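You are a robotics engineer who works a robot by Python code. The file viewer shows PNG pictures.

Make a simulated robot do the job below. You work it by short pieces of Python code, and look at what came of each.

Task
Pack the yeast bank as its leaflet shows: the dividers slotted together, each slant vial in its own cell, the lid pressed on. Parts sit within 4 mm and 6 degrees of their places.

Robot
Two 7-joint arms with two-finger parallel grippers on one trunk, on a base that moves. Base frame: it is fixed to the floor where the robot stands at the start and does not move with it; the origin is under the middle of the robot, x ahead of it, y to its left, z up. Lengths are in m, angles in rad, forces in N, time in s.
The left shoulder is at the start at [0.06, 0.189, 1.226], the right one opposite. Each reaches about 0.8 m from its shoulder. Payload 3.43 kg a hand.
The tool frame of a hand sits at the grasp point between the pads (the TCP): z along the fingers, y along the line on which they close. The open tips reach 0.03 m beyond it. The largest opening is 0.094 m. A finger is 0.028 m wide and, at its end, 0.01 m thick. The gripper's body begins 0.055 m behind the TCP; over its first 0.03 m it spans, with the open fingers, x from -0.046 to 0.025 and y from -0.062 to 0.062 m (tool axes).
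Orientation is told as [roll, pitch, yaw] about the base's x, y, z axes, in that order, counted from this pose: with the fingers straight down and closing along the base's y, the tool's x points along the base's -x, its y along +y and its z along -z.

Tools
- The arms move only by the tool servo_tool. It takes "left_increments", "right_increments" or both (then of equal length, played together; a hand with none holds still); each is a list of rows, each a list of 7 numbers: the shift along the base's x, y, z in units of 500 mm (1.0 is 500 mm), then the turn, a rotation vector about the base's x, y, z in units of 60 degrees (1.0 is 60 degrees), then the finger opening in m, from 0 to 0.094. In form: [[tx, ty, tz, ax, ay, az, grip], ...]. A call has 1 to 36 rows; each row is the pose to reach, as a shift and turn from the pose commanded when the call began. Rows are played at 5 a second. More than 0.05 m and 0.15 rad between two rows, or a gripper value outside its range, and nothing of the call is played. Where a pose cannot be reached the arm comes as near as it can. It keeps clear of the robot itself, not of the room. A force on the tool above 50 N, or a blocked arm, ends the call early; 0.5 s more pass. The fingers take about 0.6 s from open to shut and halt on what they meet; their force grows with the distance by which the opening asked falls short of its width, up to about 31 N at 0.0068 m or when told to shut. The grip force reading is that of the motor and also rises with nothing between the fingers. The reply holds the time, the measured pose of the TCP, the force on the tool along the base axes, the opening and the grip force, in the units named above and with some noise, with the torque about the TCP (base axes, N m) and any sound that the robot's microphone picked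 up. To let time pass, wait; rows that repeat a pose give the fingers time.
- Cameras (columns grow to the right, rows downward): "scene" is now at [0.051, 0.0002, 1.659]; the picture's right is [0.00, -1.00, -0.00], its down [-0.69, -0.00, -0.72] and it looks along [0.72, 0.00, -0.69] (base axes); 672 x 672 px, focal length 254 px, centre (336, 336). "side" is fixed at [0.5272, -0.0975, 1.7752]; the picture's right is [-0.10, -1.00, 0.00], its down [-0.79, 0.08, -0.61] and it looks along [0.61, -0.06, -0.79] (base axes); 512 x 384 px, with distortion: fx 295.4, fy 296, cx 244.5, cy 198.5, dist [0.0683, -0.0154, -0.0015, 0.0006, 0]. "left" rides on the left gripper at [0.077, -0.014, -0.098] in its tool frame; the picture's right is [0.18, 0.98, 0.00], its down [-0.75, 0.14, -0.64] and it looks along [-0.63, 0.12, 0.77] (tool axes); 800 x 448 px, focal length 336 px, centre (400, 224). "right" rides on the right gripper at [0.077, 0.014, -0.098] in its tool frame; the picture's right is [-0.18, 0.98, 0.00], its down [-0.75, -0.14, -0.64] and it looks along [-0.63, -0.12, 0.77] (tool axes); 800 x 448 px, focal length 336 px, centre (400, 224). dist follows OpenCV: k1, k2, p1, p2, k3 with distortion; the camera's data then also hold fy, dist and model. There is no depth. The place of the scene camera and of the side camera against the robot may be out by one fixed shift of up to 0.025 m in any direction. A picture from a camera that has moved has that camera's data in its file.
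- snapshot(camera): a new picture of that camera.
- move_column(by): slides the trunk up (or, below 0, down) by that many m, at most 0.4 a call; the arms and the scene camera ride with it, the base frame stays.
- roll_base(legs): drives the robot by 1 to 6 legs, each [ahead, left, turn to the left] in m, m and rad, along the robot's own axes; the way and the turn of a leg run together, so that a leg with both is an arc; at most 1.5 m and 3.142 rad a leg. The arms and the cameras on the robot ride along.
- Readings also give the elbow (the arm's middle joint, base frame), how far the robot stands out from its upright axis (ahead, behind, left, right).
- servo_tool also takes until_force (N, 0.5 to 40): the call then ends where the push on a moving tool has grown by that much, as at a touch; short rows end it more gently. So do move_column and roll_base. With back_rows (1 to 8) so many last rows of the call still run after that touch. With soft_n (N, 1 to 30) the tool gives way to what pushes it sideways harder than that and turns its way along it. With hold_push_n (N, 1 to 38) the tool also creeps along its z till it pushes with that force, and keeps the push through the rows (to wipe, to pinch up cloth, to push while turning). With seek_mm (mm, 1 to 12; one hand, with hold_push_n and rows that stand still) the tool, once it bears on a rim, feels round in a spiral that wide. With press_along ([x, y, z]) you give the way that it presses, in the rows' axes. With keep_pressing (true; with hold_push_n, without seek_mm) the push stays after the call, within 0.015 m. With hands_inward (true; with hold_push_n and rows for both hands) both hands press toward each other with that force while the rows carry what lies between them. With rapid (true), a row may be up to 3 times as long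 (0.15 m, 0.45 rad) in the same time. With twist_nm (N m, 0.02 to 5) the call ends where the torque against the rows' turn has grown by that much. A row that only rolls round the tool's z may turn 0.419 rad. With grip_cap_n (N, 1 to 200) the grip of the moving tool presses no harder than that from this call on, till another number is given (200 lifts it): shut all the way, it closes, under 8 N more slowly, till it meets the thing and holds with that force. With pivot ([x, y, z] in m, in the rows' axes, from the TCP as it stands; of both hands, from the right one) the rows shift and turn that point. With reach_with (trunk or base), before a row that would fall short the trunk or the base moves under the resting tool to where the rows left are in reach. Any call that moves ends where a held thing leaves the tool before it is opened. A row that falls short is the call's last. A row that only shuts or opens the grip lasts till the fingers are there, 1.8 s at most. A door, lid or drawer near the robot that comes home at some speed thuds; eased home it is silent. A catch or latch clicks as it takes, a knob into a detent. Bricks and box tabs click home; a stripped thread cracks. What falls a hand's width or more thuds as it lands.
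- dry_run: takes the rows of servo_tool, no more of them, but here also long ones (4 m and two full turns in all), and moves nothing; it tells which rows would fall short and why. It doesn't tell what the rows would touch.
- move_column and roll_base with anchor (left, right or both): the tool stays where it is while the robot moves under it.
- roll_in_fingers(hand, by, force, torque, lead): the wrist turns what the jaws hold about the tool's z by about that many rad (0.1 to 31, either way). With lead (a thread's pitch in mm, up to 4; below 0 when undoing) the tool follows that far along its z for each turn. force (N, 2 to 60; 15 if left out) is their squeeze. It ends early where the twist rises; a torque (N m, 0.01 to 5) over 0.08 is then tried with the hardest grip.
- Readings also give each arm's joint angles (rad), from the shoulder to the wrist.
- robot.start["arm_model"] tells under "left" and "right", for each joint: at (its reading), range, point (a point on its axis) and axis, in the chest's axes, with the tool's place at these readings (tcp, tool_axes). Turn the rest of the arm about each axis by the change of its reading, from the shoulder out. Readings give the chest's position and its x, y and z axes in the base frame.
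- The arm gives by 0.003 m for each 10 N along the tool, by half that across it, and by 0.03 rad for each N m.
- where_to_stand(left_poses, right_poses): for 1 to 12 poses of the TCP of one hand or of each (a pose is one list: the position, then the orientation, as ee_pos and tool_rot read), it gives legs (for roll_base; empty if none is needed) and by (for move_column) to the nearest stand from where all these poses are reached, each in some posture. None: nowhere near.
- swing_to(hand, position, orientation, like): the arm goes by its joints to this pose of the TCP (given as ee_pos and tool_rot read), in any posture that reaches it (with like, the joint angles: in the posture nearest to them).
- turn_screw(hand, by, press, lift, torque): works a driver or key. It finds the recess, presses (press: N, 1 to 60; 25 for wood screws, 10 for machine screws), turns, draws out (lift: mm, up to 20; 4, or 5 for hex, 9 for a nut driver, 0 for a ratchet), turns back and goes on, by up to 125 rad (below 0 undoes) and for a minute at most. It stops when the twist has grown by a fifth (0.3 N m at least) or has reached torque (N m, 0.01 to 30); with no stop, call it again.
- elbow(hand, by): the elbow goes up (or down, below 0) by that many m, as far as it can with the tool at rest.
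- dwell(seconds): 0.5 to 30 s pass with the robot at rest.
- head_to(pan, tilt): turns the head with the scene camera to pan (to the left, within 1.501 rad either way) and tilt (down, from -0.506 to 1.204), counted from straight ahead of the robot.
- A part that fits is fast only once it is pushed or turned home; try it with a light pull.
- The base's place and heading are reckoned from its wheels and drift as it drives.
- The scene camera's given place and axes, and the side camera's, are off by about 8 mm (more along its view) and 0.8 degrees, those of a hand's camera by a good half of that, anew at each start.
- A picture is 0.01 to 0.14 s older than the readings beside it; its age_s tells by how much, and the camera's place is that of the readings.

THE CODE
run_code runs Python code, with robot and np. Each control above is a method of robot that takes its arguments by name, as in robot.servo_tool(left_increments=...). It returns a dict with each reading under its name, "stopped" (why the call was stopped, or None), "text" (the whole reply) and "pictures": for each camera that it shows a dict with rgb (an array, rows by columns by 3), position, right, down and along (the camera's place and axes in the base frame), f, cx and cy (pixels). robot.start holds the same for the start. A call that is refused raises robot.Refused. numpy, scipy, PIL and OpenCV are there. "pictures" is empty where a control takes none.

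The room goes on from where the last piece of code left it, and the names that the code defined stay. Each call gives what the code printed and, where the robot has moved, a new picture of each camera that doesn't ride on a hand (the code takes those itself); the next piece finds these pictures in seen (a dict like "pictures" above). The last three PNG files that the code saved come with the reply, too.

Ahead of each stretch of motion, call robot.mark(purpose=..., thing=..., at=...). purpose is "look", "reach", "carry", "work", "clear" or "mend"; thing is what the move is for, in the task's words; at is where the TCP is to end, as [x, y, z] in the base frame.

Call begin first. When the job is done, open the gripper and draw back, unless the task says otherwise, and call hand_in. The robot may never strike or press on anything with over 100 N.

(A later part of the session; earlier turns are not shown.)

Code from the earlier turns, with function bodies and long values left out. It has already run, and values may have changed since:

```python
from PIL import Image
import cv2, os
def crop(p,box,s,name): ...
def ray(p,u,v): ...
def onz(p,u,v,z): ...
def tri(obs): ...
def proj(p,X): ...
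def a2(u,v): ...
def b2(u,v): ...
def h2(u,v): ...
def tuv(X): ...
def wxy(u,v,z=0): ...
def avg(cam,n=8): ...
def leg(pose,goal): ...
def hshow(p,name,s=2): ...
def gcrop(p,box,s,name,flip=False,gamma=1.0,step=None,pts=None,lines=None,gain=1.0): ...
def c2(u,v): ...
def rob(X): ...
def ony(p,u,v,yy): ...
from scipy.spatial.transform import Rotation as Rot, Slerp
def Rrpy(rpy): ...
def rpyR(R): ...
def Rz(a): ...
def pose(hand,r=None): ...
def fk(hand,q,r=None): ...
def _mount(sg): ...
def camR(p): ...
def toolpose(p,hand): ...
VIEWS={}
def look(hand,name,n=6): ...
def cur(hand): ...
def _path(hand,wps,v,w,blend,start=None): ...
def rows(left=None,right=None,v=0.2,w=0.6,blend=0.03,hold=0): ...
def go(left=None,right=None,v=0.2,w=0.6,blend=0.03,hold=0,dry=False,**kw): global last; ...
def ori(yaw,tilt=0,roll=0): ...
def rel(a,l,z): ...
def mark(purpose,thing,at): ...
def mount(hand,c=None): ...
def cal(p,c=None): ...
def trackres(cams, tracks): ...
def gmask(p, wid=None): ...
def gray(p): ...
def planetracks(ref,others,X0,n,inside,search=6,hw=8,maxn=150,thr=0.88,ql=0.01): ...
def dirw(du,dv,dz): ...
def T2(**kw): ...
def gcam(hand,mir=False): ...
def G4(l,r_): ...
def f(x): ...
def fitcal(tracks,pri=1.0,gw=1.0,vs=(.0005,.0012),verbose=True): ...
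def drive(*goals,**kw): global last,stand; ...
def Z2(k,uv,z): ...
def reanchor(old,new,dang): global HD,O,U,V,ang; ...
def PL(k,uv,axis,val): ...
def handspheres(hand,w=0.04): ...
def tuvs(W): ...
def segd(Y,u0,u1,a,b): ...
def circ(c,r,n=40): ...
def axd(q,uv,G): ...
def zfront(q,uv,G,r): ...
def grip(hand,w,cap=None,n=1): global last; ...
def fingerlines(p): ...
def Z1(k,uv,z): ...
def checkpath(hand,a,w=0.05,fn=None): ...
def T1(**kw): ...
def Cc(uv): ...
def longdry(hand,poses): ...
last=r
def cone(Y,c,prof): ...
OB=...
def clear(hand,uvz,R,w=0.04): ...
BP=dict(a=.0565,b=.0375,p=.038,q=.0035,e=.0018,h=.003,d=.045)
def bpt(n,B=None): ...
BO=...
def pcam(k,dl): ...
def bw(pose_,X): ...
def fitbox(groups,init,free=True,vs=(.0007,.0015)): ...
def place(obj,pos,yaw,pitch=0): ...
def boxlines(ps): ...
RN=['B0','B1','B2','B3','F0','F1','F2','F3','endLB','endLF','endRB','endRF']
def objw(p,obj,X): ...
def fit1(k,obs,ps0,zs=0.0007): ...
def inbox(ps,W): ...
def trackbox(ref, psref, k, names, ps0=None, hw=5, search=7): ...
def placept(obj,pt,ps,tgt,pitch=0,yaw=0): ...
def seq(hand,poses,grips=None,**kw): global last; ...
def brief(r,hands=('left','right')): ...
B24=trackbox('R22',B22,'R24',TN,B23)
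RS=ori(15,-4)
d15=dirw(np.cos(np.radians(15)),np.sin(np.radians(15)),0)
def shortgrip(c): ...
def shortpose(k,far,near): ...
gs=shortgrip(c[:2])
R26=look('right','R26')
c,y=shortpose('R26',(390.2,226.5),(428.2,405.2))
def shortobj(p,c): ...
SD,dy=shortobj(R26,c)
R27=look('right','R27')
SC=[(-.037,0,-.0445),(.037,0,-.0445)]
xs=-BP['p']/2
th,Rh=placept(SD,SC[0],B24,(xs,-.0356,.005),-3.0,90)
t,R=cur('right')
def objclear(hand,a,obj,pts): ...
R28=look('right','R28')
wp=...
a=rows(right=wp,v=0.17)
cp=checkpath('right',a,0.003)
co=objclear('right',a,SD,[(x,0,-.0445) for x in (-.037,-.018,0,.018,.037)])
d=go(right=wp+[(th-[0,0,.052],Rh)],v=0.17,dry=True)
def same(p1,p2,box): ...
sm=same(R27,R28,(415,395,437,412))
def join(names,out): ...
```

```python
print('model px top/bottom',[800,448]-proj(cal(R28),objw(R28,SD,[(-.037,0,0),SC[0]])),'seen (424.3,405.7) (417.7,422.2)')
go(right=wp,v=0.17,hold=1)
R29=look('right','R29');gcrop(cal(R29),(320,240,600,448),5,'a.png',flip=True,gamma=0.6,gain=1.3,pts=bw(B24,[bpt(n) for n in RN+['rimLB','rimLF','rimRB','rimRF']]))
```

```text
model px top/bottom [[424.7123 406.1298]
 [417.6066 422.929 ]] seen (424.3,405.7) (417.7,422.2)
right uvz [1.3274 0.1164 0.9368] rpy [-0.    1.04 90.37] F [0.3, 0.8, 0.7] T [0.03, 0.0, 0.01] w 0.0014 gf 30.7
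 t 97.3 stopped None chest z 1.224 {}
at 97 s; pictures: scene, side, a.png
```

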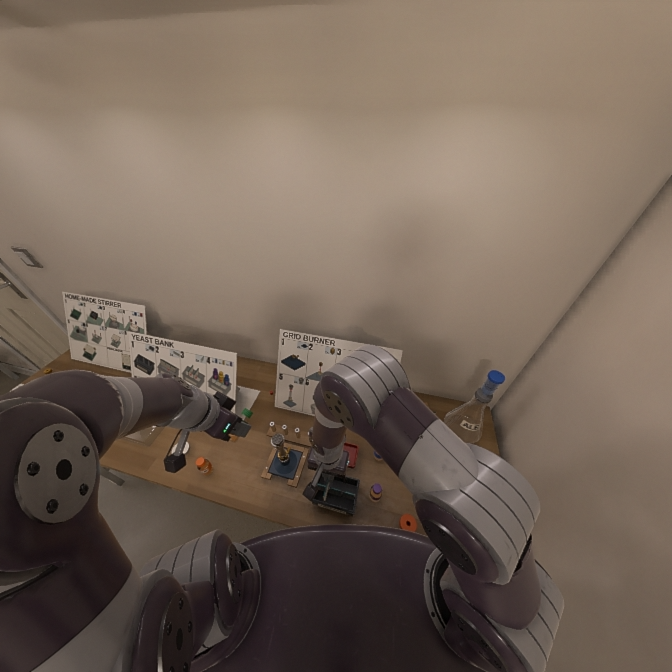

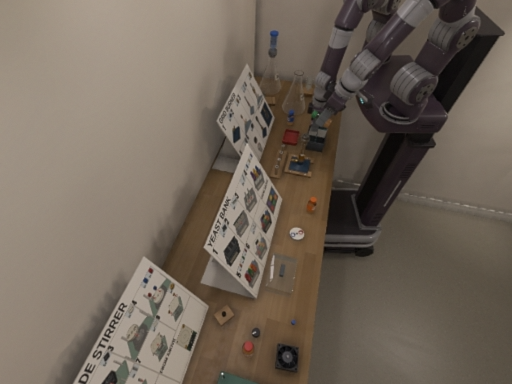

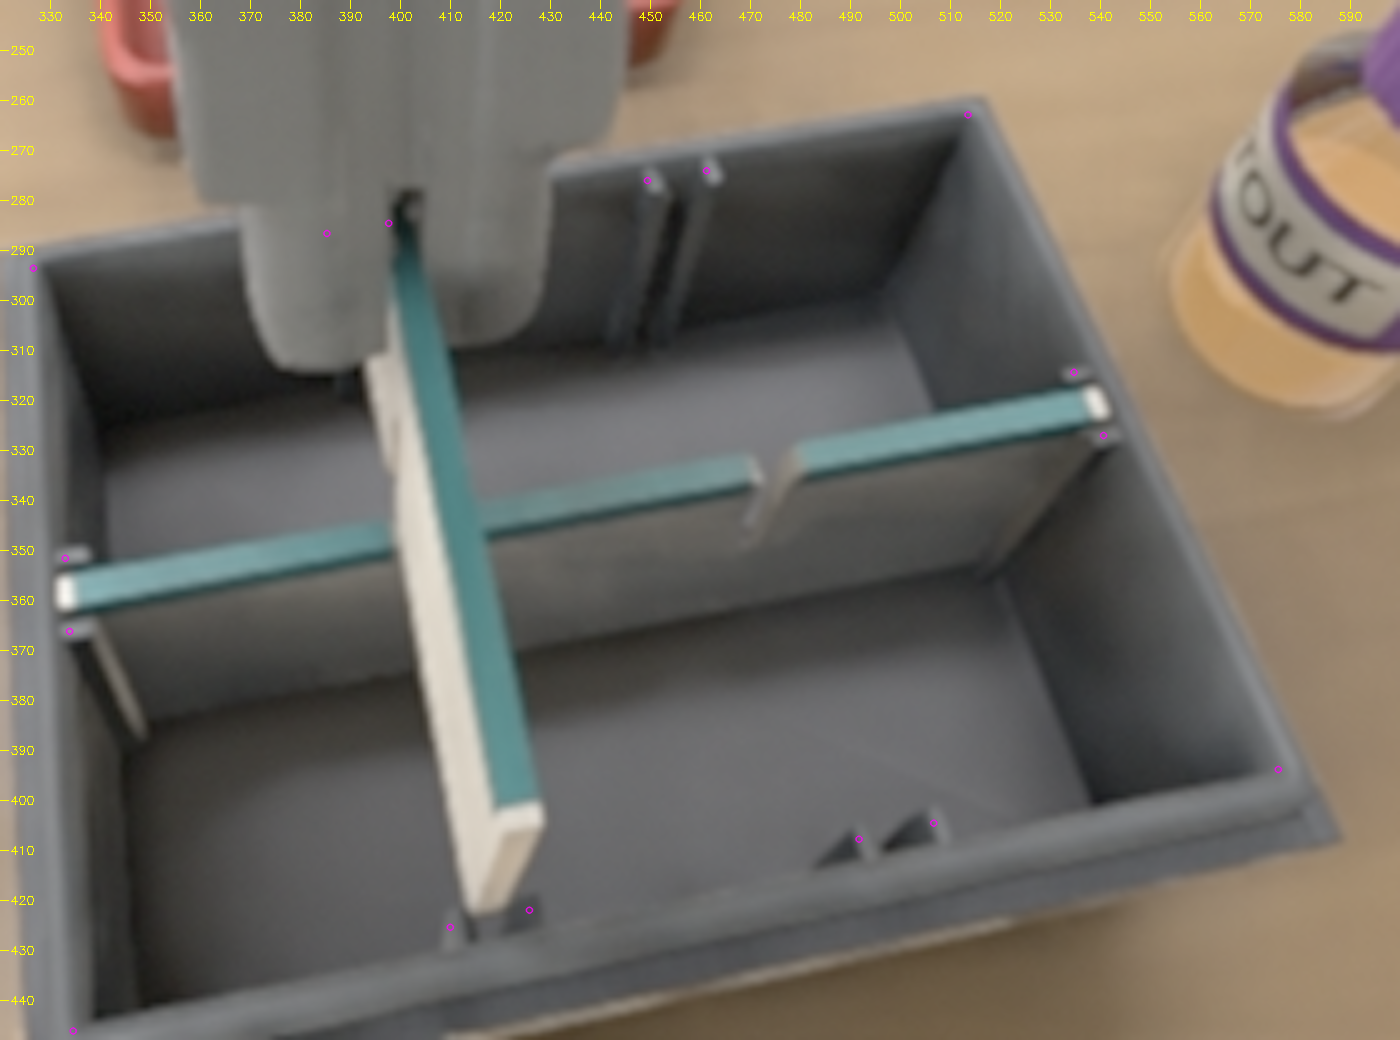

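```python
BO['R29']=dict(B1=(450.7,276),B0=(462.3,274),endLB=(334.7,351),endLF=(335.7,365.8),endRB=(535.2,314.5),endRF=(541,327.3),F1=(492.8,408.5),F0=(507.8,405),F3=(411,426),F2=(427,422.5),rimRB=(513.5,263),rimRF=(575.5,392.5),rimLB=(327.5,293.5))
B29=fit1('R29',BO['R29'],np.r_[B24[:2],0.8702,B24[3]])
SC=[(-.0367,0,-.0445),(.0369,0,-.0445)]
cb=inbox(B29,objw(R29,SD,SC));print('corners in box mm',cb*1e3,'want X',xs*1e3)
def dipin(obj,B,xs):
    return seq('right',[placept(obj,SC[0],B,(xs,y,z),p_,90) for y,z,p_ in [(-.0353,.002,-3.2),(-.0353,-.0005,-3.2),(-.036,-.002,-3.2),(-.037,-.0025,-3.2),(-.0376,-.0028,-3),(-.0376,-.0034,-2),(-.0375,-.0045,-1),(-.0372,-.007,0),(-.037,-.010,0)]],until_force=5)
if np.abs(cb[:,0]-xs).max()<0.002 and abs(cb[0,1]+.0353)<0.0015:
    mark('work','short divider',placept(SD,SC[0],B29,(xs,-.037,-.045),0,90)[0])
    dipin(SD,B29,xs)
    R30=look('right','R30');TN2=['B0','B1','endLB','endLF','endRB','endRF','F0','F1','rimRB','rimRF','rimLB',(.019,0,0)]
    B30=trackbox('R29',B29,'R30',TN2);print('corners in box mm',inbox(B30,objw(R30,SD,SC))*1e3)
    gcrop(R30,(310,220,610,448),3,'a.png',flip=True,gamma=0.6,gain=1.2)
```

```text
box [1.3478 0.0995 0.8703] yaw 0.33 rms px 0.51
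corners in box mm [[-20.3239 -35.7805   6.5162]
 [-20.365   37.7352  10.0373]] want X -19.231157951690957
right uvz [1.3274 0.1178 0.9176] rpy [-0.43  3.79 90.4 ] F [0.0, -0.4, -0.7] T [0.01, 0.05, 0.0] w 0.0014 gf 30.8
 t 99.5 stopped None chest z 1.224 {}
11 of 12
box [1.3468 0.0987 0.8698] yaw 0.35 rms px 0.21
corners in box mm [[-18.8233 -36.4323  -9.6325]
 [-18.9098  37.1677  -9.6345]]
at 100 s; pictures: scene, side, a.png
```

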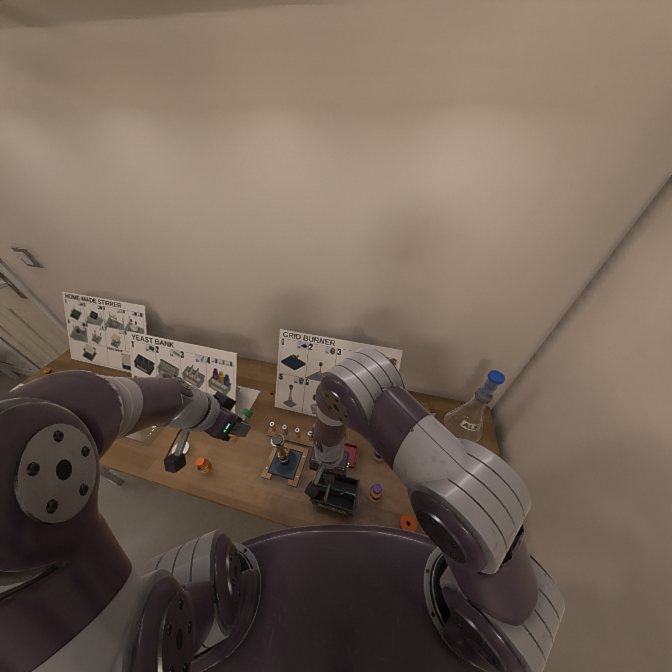

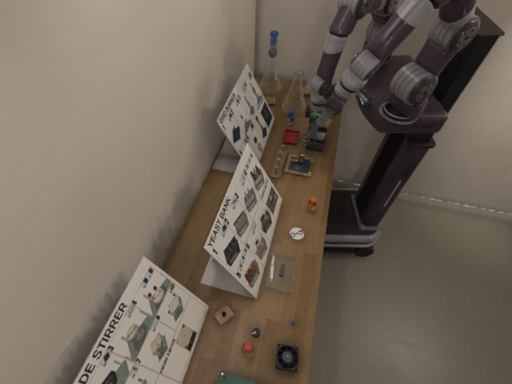

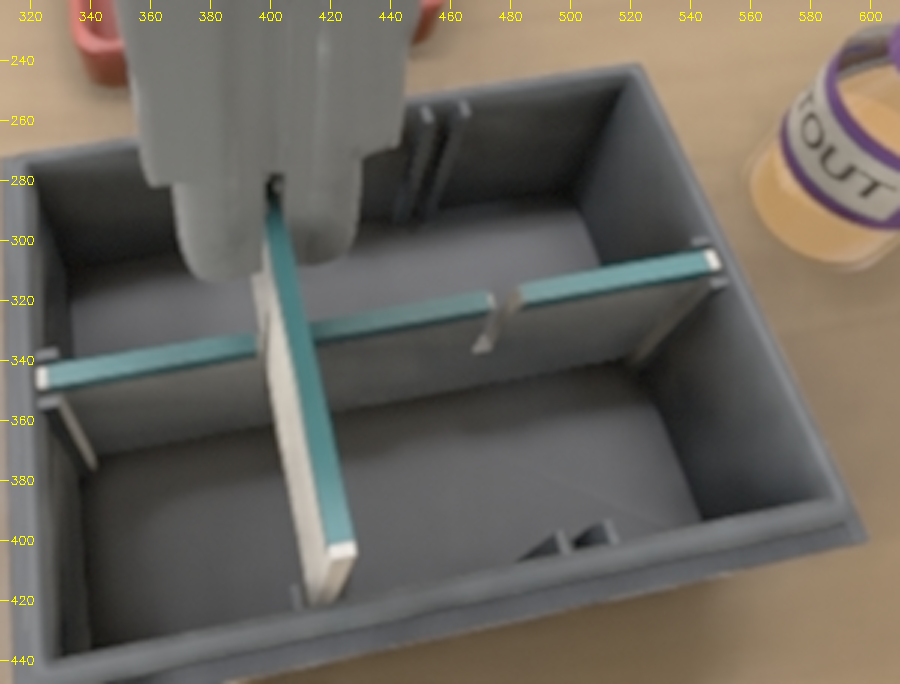

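```python
t,R=cur('right')
seq('right',[(t+[0,0,-z],R) for z in (.003,.008,.012,.016,.020,.024,.028,.032,.035,.037,.039,.0405)],until_force=6)
R31=look('right','R31')
B31=trackbox('R30',B30,'R31',TN2);cb=inbox(B31,objw(R31,SD,SC));print('corners in box mm',cb*1e3)
gcrop(R31,(280,170,650,448),3,'a.png',flip=True,gamma=0.6,gain=1.2)
```

```text
right uvz [1.3281 0.1175 0.8826] rpy [-0.38  3.83 90.47] F [1.0, -0.1, -0.1] T [0.06, -0.02, -0.07] w 0.0014 gf 31.3
 t 102.3 stopped stopped in row 12 (right hand): the force on the tool changed by as much as was asked; the commanded pose now lies on the row's line, as far along as the tool got chest z 1.2239 {}
11 of 12
box [1.3474 0.0989 0.8701] yaw 0.62 rms px 0.22
corners in box mm [[-18.9117 -36.8428 -44.973 ]
 [-18.7374  36.757  -45.0248]]
at 102 s; pictures: scene, side, a.png
```

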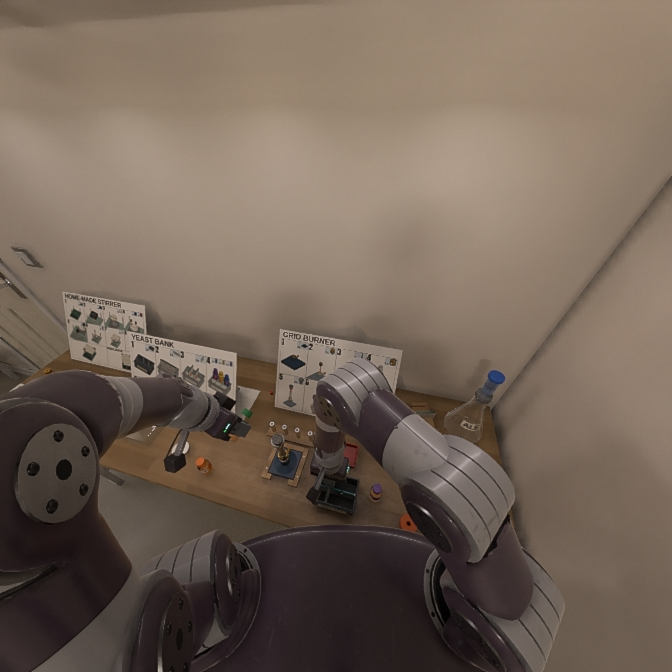

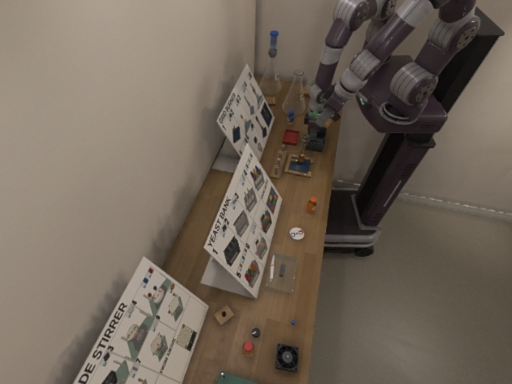

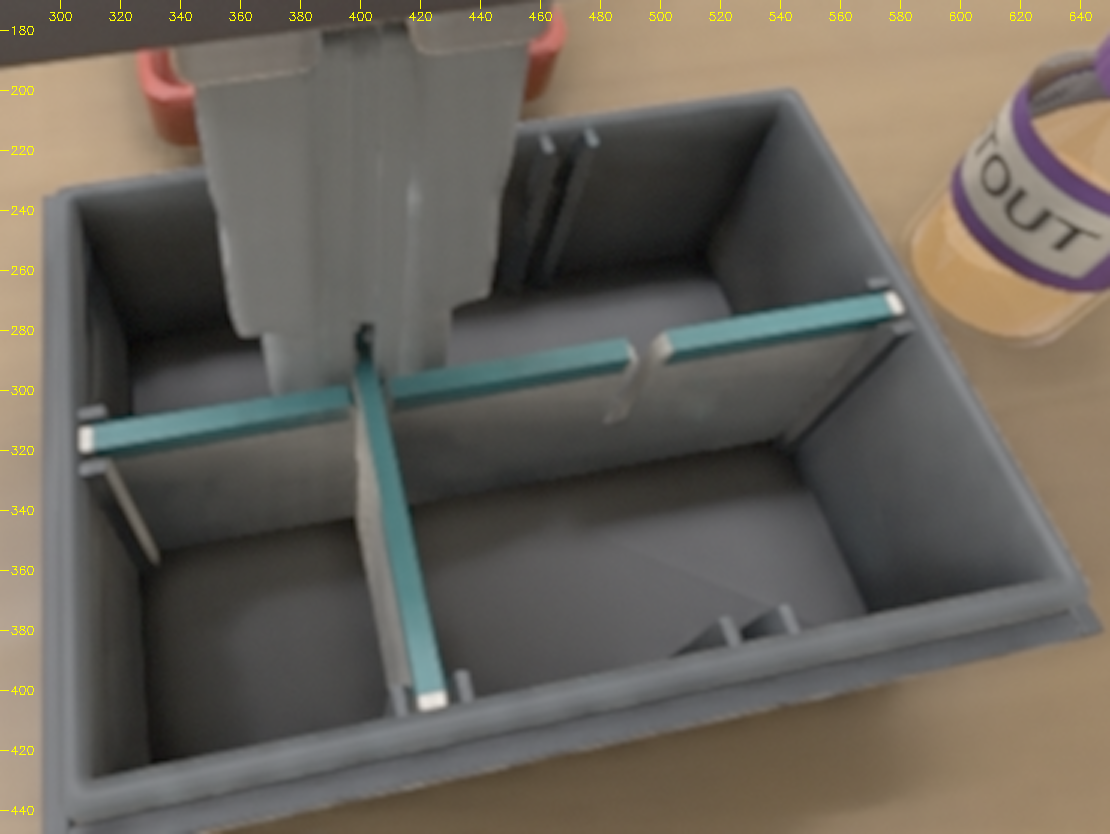

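```python
t,R=cur('right')
mark('clear','short divider',t+[0,0,.05])
grip('right',0.02)
gs=shortgrip((1.592,.4095))
wp=[(t+[0,0,.06],R),(wxy(1.38,.15,1.04),ori(72,-3)),(wxy(1.53,.29,1.09),ori(24,-4)),(wxy(1.602,.385,1.04),RS),(gs+[0,0,0.035],RS,0.022)]
cp=checkpath('right',rows(right=wp,v=0.17),0.024);print(cp)
d=go(right=wp+[(gs,RS)],v=0.17,dry=True)
if min(cp.values())>0.015 and 'every row' in d['text']:
    mark('reach','second short divider',gs)
    go(right=wp,v=0.17,hold=1)
    R32=look('right','R32');gcrop(R32,(360,240,460,448),5,'b.png',flip=True,gamma=0.7)
```

```text
right uvz [1.3278 0.1175 0.8823] rpy [-0.48  3.79 90.45] F [0.1, -0.5, 0.2] T [0.0, -0.03, 0.03] w 0.0204 gf 0.1
 t 103.0 stopped None chest z 1.224 {'left_mean force': [0.07, 0.14, -0.75], 'right_mean force': [-0.09, -0.2, -0.28]}
{'wall': 0.054, 'wall2': 0.17, 'l2': 0.315, 'l3': 0.042, 'saison': 0.034, 'ale': 0.025, 'burner': 0.083, 'tube': 0.187}
23 rows every row is in reach
right uvz [1.6103 0.4149 0.9182] rpy [ 0.2   4.09 15.05] F [0.1, 0.2, 0.4] T [0.01, -0.02, 0.0] w 0.0204 gf 0.0
 t 108.4 stopped None chest z 1.2256 {}
at 108 s; pictures: scene, side, b.png
```

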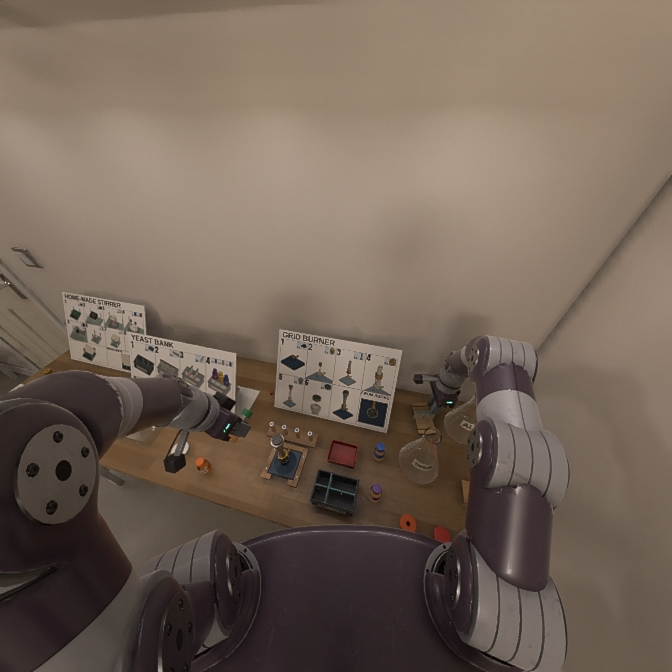

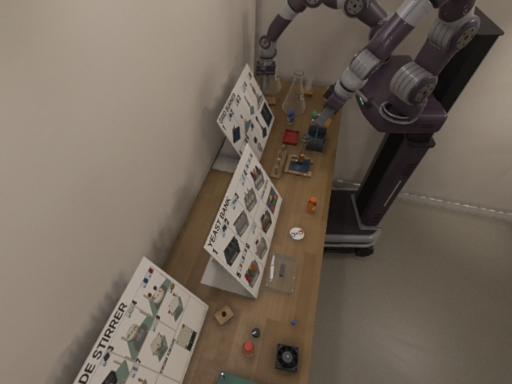

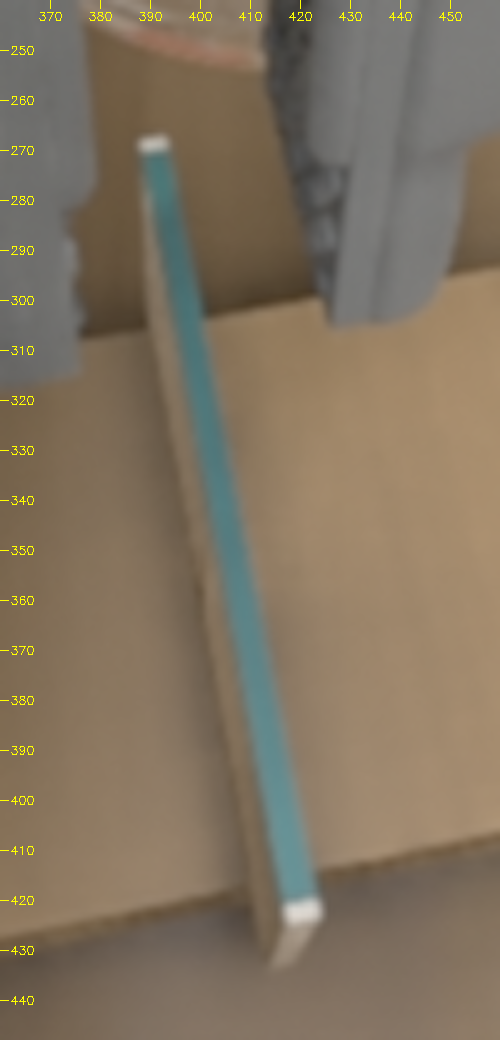

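```python
c,y=shortpose('R32',(390.5,267.7),(420.6,423.7))
gs=shortgrip(c[:2]);print(tuv(gs))
go(right=[(gs,RS)],v=0.07)
R33=look('right','R33')
dy=(R33['R'].T@(wxy(*c)-R33['t']))[1];print(dy)
t,R=cur('right')
seq('right',[(t+R[:,1]*dy*0.7,R)]*2,grips=[0.0,0.0])
R34=look('right','R34')
gcrop(R33,(370,210,450,440),5,'a.png',flip=True,gamma=0.7);gcrop(R34,(370,210,450,440),5,'b.png',flip=True,gamma=0.7);join(['a.png','b.png'],'c.png')
```

```text
centre [1.5905 0.4093 0.8698] len 0.0738 yaw 15.09
[1.6088 0.4143 0.8842]
right uvz [1.6087 0.4145 0.8866] rpy [ 0.12  4.1  15.09] F [0.4, 0.3, -0.6] T [0.0, 0.0, -0.02] w 0.0204 gf 0.0
 t 109.8 stopped None chest z 1.2256 {}
-0.00031941280708491115
right uvz [1.6092 0.4149 0.8851] rpy [ 0.02  3.64 15.04] F [-0.6, 0.3, 0.6] T [0.02, 0.01, 0.0] w 0.0011 gf 31.0
 t 110.6 stopped None chest z 1.2256 {}
at 111 s; pictures: scene, side, c.png
```

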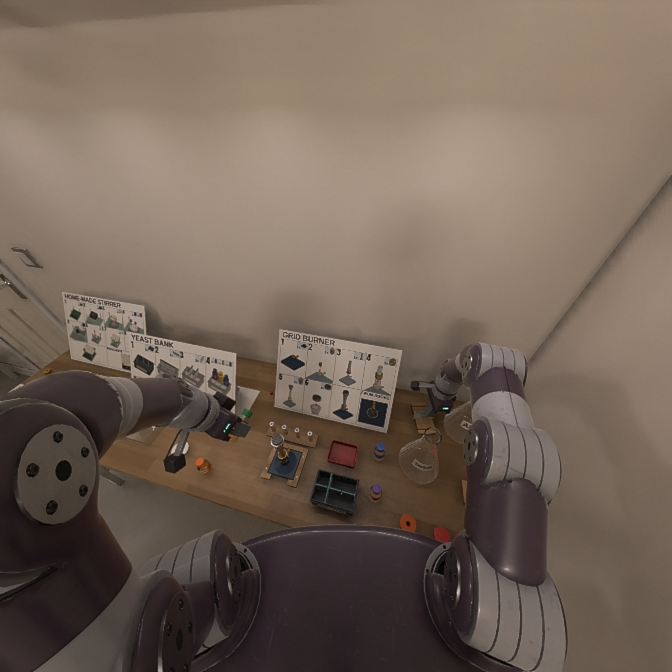

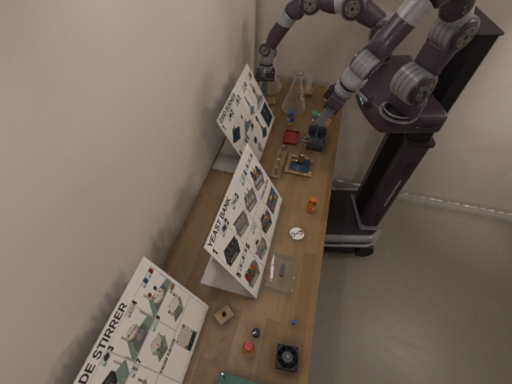

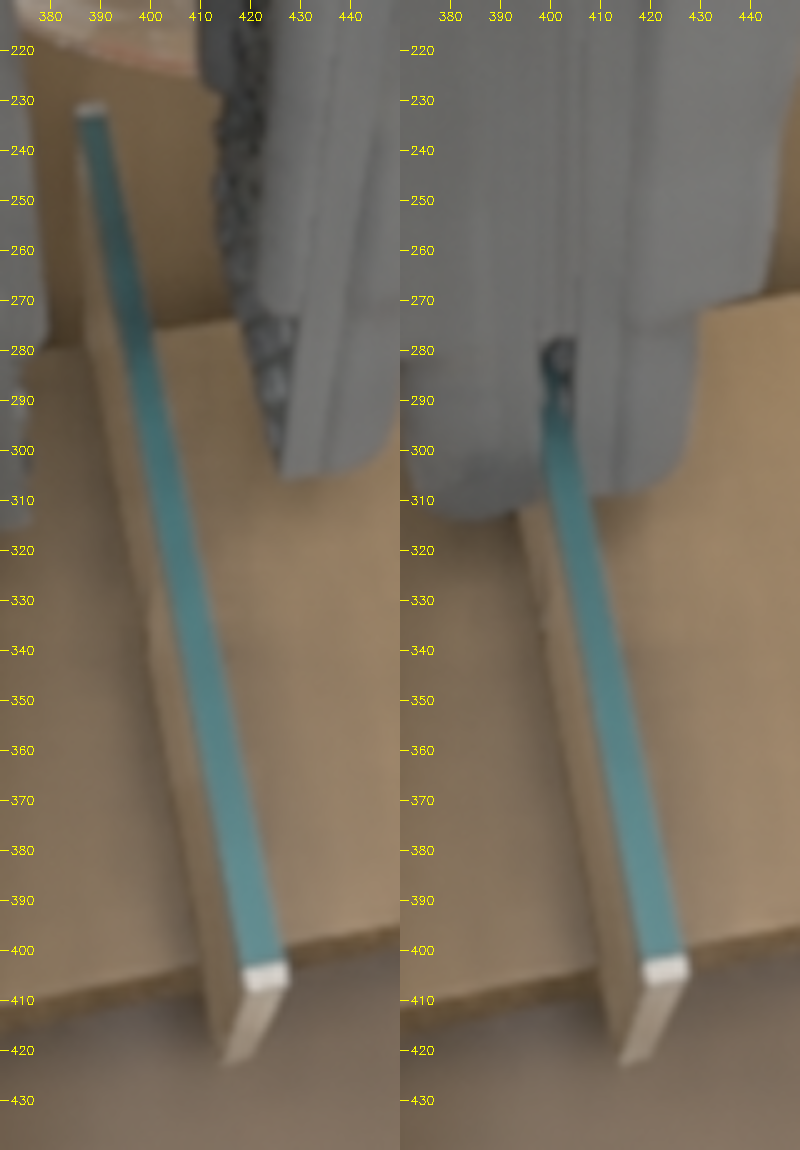

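```python
c=tuv(wxy(*Z1('R34',(423.4,406),.8698))+0.0368*d15);print(c)
SD2,dy=shortobj(R34,c)
xs=BP['p']/2
th,Rh=placept(SD2,SC[0],B31,(xs,-.0356,.005),-3.0,90)
t,R=cur('right')
mark('carry','second short divider',th-[0,0,.05])
go(right=[(t+[0,0,.03],R)],v=0.06)
wp=[(t+[0,0,.09],R),(wxy(1.59,.375,1.10),R),(wxy(1.51,.28,1.11),ori(28,-4)),(wxy(1.40,.15,1.04),ori(72,-2)),(th+[0,0,.035],Rh),(th,Rh)]
a=rows(right=wp,v=0.17);cp=checkpath('right',a,0.003);co=objclear('right',a,SD2,[(x,0,-.0445) for x in (-.037,-.018,0,.018,.037)]);print(cp,co)
d=go(right=wp+[(th-[0,0,.052],Rh)],v=0.17,dry=True)
if min(cp.values())>0.015 and min(co.values())>0.02 and 'every row' in d['text'] and last['stopped'] is None and last['right_gripper_width']>0.0008:
    go(right=wp,v=0.17,hold=1)
    R35=look('right','R35');gcrop(cal(R35),(240,250,540,448),4.5,'a.png',flip=True,gamma=0.6,gain=1.3,step=10,pts=np.vstack([bw(B31,[bpt(n) for n in RN+['rimLB','rimLF','rimRB','rimRF']]),objw(R35,SD2,[(-.0367,0,0),SC[0]])]))
    TN3=['endLB','endLF','endRB','endRF','rimRB','rimRF','rimLB']
    B35=trackbox('R29',B29,'R35',TN3,B31);print('corners in box mm',inbox(B35,objw(R35,SD2,SC))*1e3)
```

```text
[1.5911 0.4103 0.8698]
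fingers span (divider X, mm) [array([  2.8,   0. , -13.8]), array([31.9, -0. ,  2.4])] dy 0.19
right uvz [1.6093 0.4138 0.9155] rpy [ 0.08  3.56 15.08] F [0.1, 0.2, 0.4] T [-0.01, -0.01, 0.01] w 0.0011 gf 31.2
 t 111.9 stopped None chest z 1.2256 {}
{'wall': 0.054, 'wall2': 0.172, 'l2': 0.361, 'l3': 0.043, 'saison': 0.061, 'ale': 0.027, 'burner': 0.122, 'tube': 0.189} {'saison': 0.049, 'ale': 0.043, 'burner': 0.175, 'tube': 0.228}
23 rows every row is in reach
right uvz [1.3655 0.117  0.9377] rpy [ 0.11  0.86 90.44] F [0.2, 0.4, -0.7] T [0.0, -0.01, 0.02] w 0.0011 gf 30.8
 t 117.6 stopped None chest z 1.225 {}
7 of 7
box [1.3473 0.1001 0.8707] yaw 0.6 rms px 0.23
corners in box mm [[ 18.1369 -35.671    4.6589]
 [ 18.3596  37.8423   8.2241]]
at 118 s; pictures: scene, side, a.png
```

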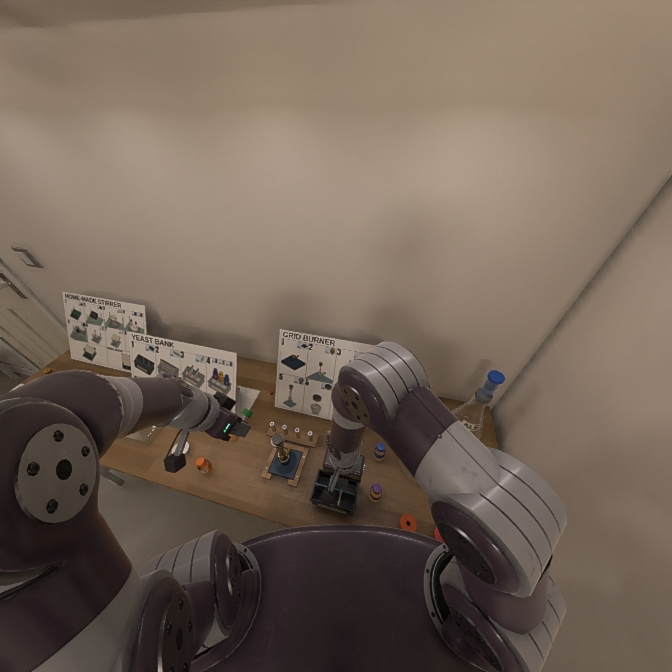

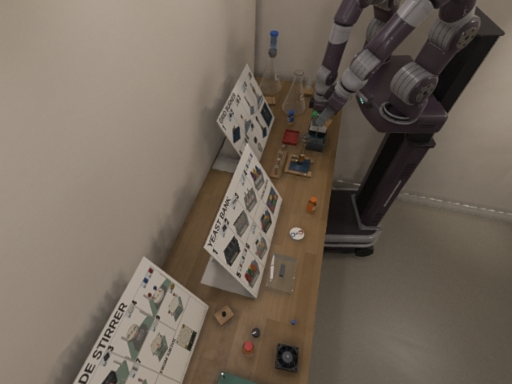

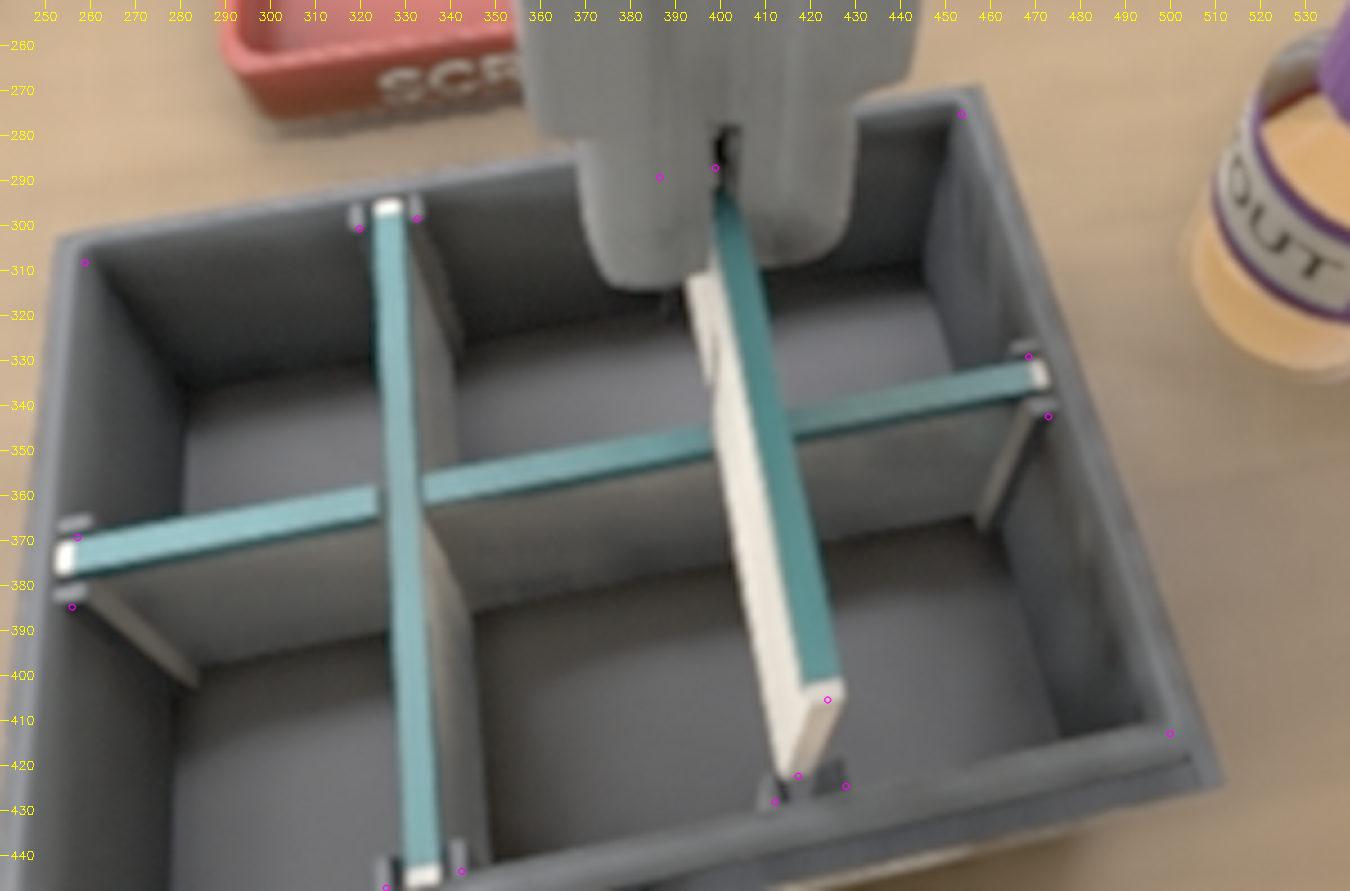

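```python
mark('work','second short divider',placept(SD2,SC[0],B35,(xs,-.037,-.045),0,90)[0])
dipin(SD2,B35,xs)
R36=look('right','R36');TN4=TN3+['B2','B3',(-.019,0,0)]
B36=trackbox('R35',B35,'R36',TN4);cb=inbox(B36,objw(R36,SD2,SC));print('corners in box mm',cb*1e3)
if last['stopped'] is None and np.abs(cb[:,0]-xs).max()<0.0013 and cb[:,2].max()<-.008 and np.linalg.norm(last['right_contact_force'])<2.5:
    t,R=cur('right')
    seq('right',[(t+[0,0,-z],R) for z in (.003,.008,.012,.016,.020,.024,.028,.032,.035,.037,.039,.0405)],until_force=6)
    R37=look('right','R37')
    B37=trackbox('R36',B36,'R37',TN4);cb=inbox(B37,objw(R37,SD2,SC));print('corners in box mm',cb*1e3)
    gcrop(R37,(190,170,660,448),2.5,'a.png',flip=True,gamma=0.6,gain=1.2)
else: gcrop(R36,(190,170,660,448),3,'a.png',flip=True,gamma=0.6,gain=1.2)
```

```text
right uvz [1.3677 0.118  0.9217] rpy [-0.15  3.92 90.45] F [-1.0, -1.2, 0.8] T [-0.04, 0.0, 0.0] w 0.0011 gf 31.6
 t 119.8 stopped None chest z 1.225 {}
10 of 10
box [1.349  0.0988 0.8708] yaw 0.61 rms px 0.16
corners in box mm [[ 19.0134 -36.6472  -8.6099]
 [ 19.2023  36.9516  -8.9787]]
right uvz [1.3692 0.1183 0.8866] rpy [-0.27  3.81 90.45] F [1.0, 0.4, 1.1] T [-0.01, -0.09, -0.03] w 0.0011 gf 30.8
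 t 122.5 stopped stopped in row 11 (right hand): the force on the tool changed by as much as was asked; the commanded pose now lies on the row's line, as far along as the tool got chest z 1.225 {}
10 of 10
box [1.3501 0.0996 0.8707] yaw 0.55 rms px 0.33
corners in box mm [[ 19.5552 -36.9596 -43.6509]
 [ 19.6649  36.64   -43.8728]]
at 123 s; pictures: scene, side, a.png
```

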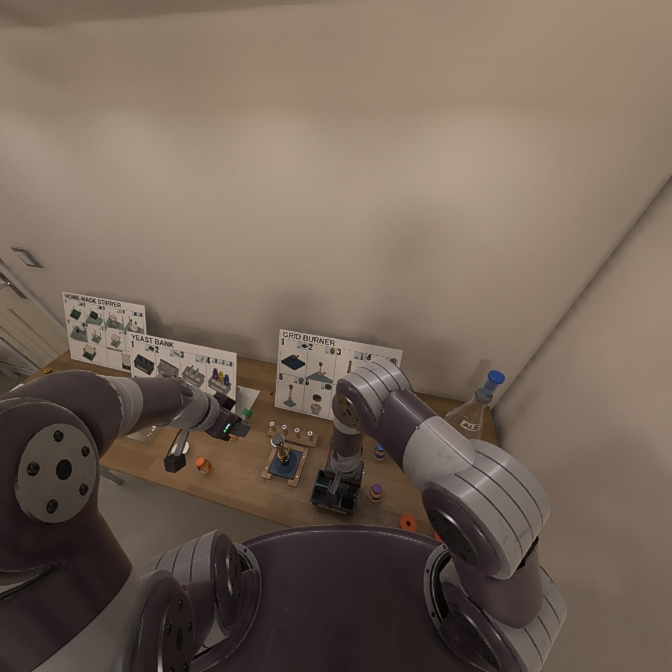

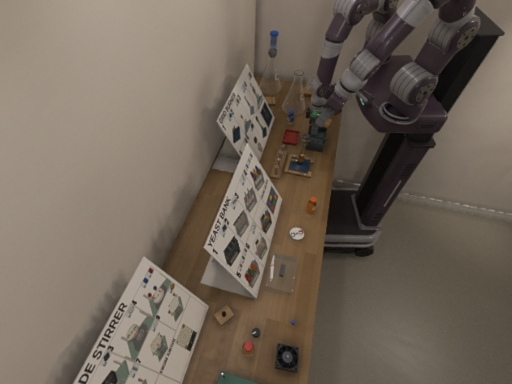

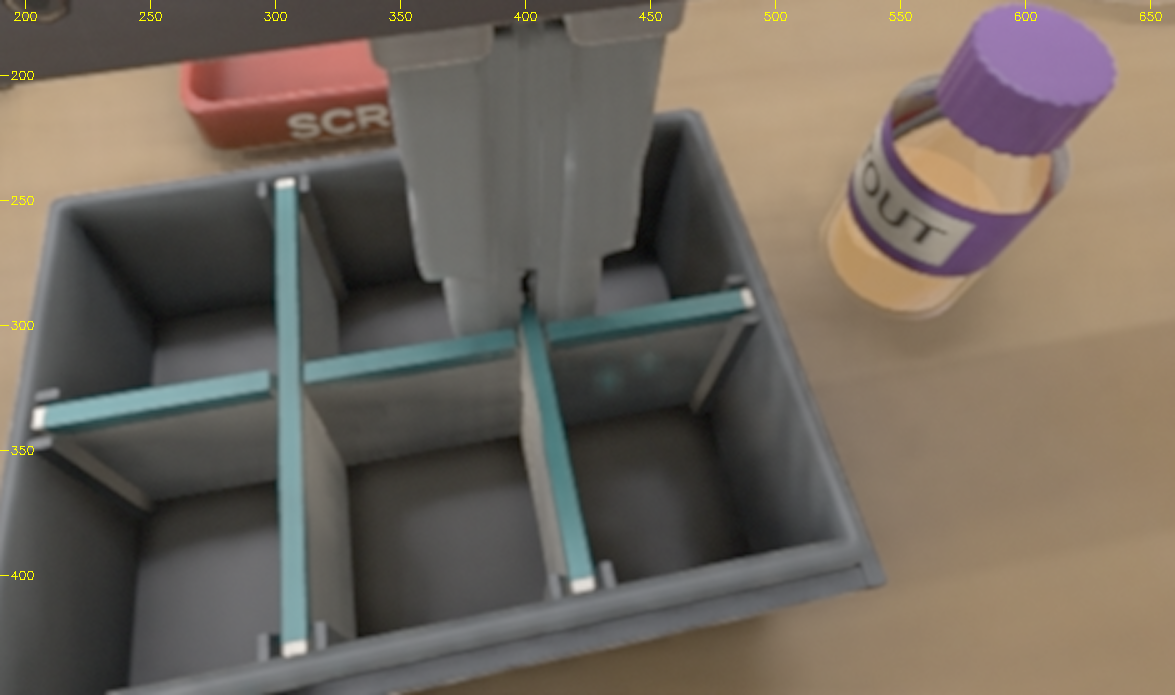

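```python
pv,e=T1(R37=(607.5,191.5),R11=(554,406.5),L14=(734,429.5));print('purple',pv,e)
t,R=cur('right')
mark('clear','second short divider',t+[0,0,.05])
grip('right',0.02)
ZC=0.893;RVv=ori(90.5)
gv=wxy(pv[0],pv[1],ZC+0.017)
mark('reach','purple slant vial',gv)
go(right=[(t+[0,0,.035],R,0.02),(t+[0,0,.06]+0.02*dirw(1,0,0),RVv,0.03),(gv+[0,0,.035],RVv,0.044)],v=0.12,blend=0.02,hold=1)
R38=look('right','R38');gcrop(cal(R38),(90,260,460,448),4,'a.png',flip=True,gamma=0.7,step=10,lines=[circ(wxy(pv[0],pv[1],ZC),.0113)])
```

```text
purple [1.4608 0.1259 0.893 ] [0.001, 0.0014, 0.0005]
right uvz [1.3688 0.1185 0.8863] rpy [-0.36  3.83 90.46] F [0.8, -0.2, -0.3] T [0.01, -0.05, 0.0] w 0.0203 gf 0.0
 t 123.2 stopped None chest z 1.225 {'left_mean force': [-0.15, -0.04, -0.53], 'right_mean force': [0.33, -0.21, 0.4]}
right uvz [1.4585 0.1255 0.9451] rpy [ 0.15 -0.31 90.48] F [-0.2, 0.1, 0.0] T [-0.01, -0.01, -0.02] w 0.0443 gf 0.1
 t 125.3 stopped None chest z 1.2233 {}
at 125 s; pictures: scene, side, a.png
```

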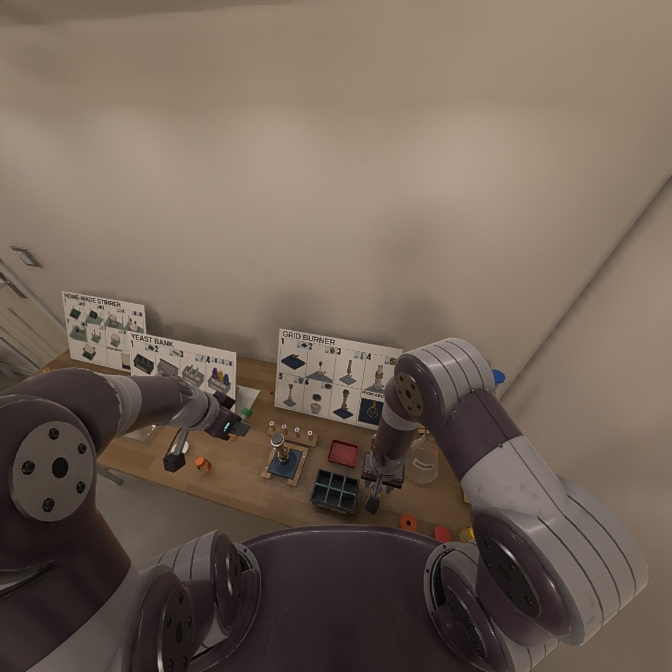

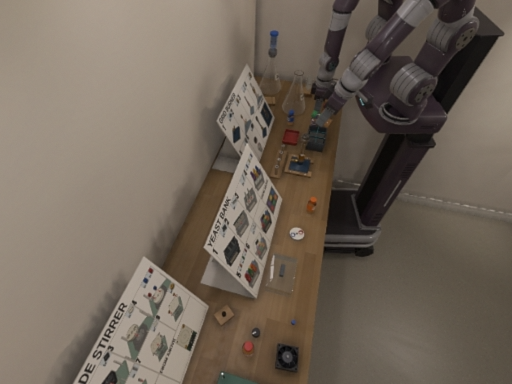

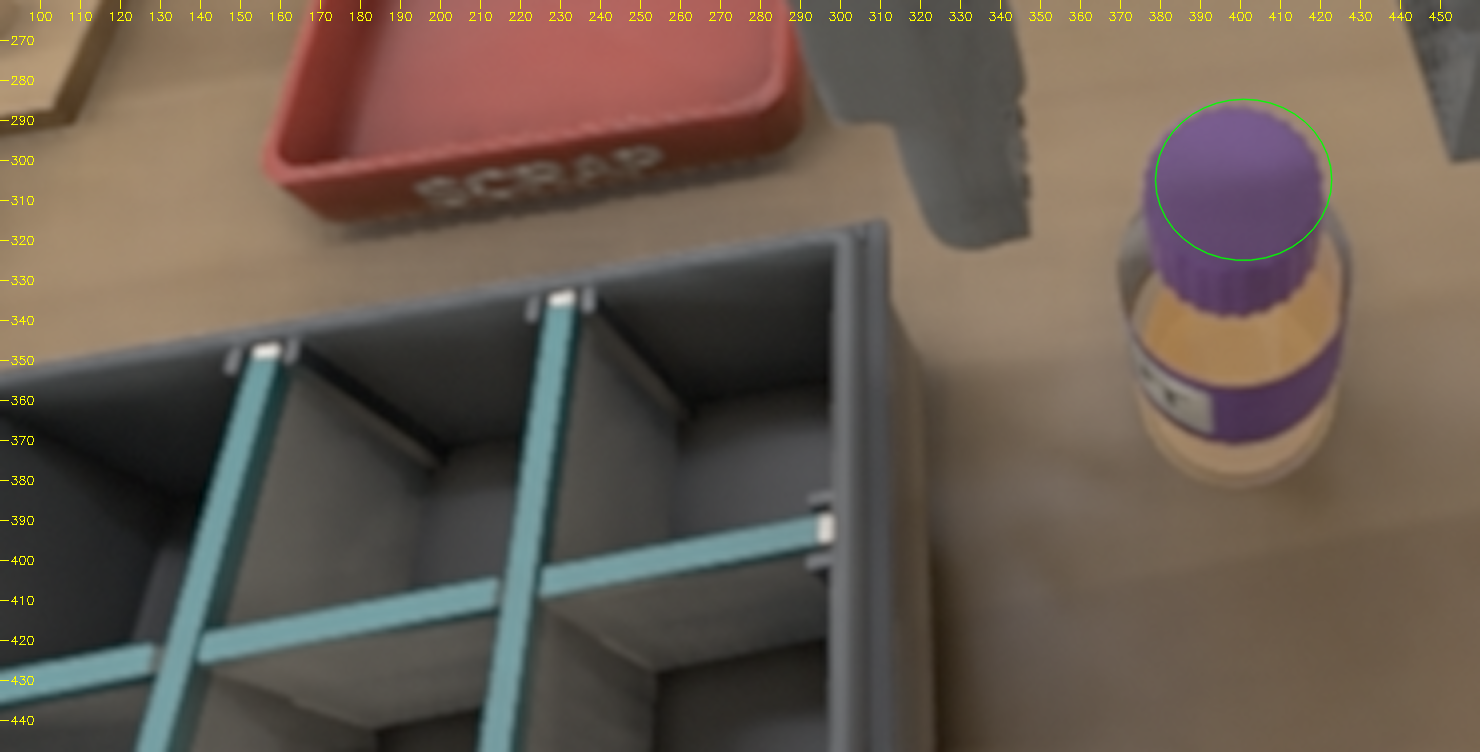

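```python
def shiftpx(k,W,d):
    q=cal(VIEWS[k]);c=proj(q,W)[0]-np.array(d);return onz(q,*c,W[2])
def viallines(p,o):
    return [objw(p,o,circ((0,0,z),r)) for z,r in ((0,.0113),(-.014,.0113),(-.025,.0164),(-.05,.0164),(-.071,.016))]
def pickvial(hand,Wc,R,name,lift=0.02):
    gv=Wc+[0,0,0.0168]
    go(**{hand:[(gv,R)]},v=0.07)
    t,Rn=cur(hand);e=gv-t
    if last['stopped'] is not None or np.linalg.norm(last[hand+'_contact_force'])>3:return None
    seq(hand,[(t+0.6*e,Rn)]*2,grips=[0.0,0.0])
    p=look(hand,name+'g');o=dict(o=p['R'].T@(Wc-p['t']),R=p['R'].T@Rz(rpyR(p['R'])[2]));print('cap in tool mm',o['o']*1e3);o['o'][1]=0
    return o
Wc=shiftpx('R38',wxy(pv[0],pv[1],ZC),(-2.5,0.8));print(tuv(Wc))
VP=pickvial('right',Wc,RVv,'P')
t,R=cur('right')
CY=0.01925;cellp=(-BP['p'],CY)
mark('carry','purple slant vial',bw(B37,(*cellp,.042))[0])
go(right=[(t+[0,0,.012],R)],v=0.05)
Pl=look('right','Pl')
gcrop(cal(VIEWS['Pg']),(340,230,460,380),5,'a.png',flip=True,gamma=0.7);gcrop(cal(Pl),(340,230,460,380),5,'b.png',flip=True,gamma=0.7,lines=viallines(Pl,VP));join(['a.png','b.png'],'c.png')
```

```text
[1.4594 0.1257 0.893 ]
right uvz [1.4603 0.1235 0.9088] rpy [-0.2   0.26 90.65] F [-0.6, 0.1, -0.3] T [0.0, 0.0, -0.01] w 0.0443 gf 0.0
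 t 126.7 stopped None chest z 1.2214 {}
right uvz [1.4589 0.1271 0.9098] rpy [-0.29  0.38 90.59] F [-0.9, -0.3, 1.1] T [-0.01, 0.0, 0.02] w 0.022 gf 30.9
 t 127.7 stopped None chest z 1.2215 {}
cap in tool mm [ 1.2156 -0.4399 16.7706]
right uvz [1.4597 0.1263 0.9205] rpy [-0.27  0.35 90.58] F [0.0, 0.3, -1.3] T [-0.03, -0.02, 0.0] w 0.022 gf 31.0
 t 128.6 stopped None chest z 1.2195 {}
at 129 s; pictures: scene, side, c.png
```

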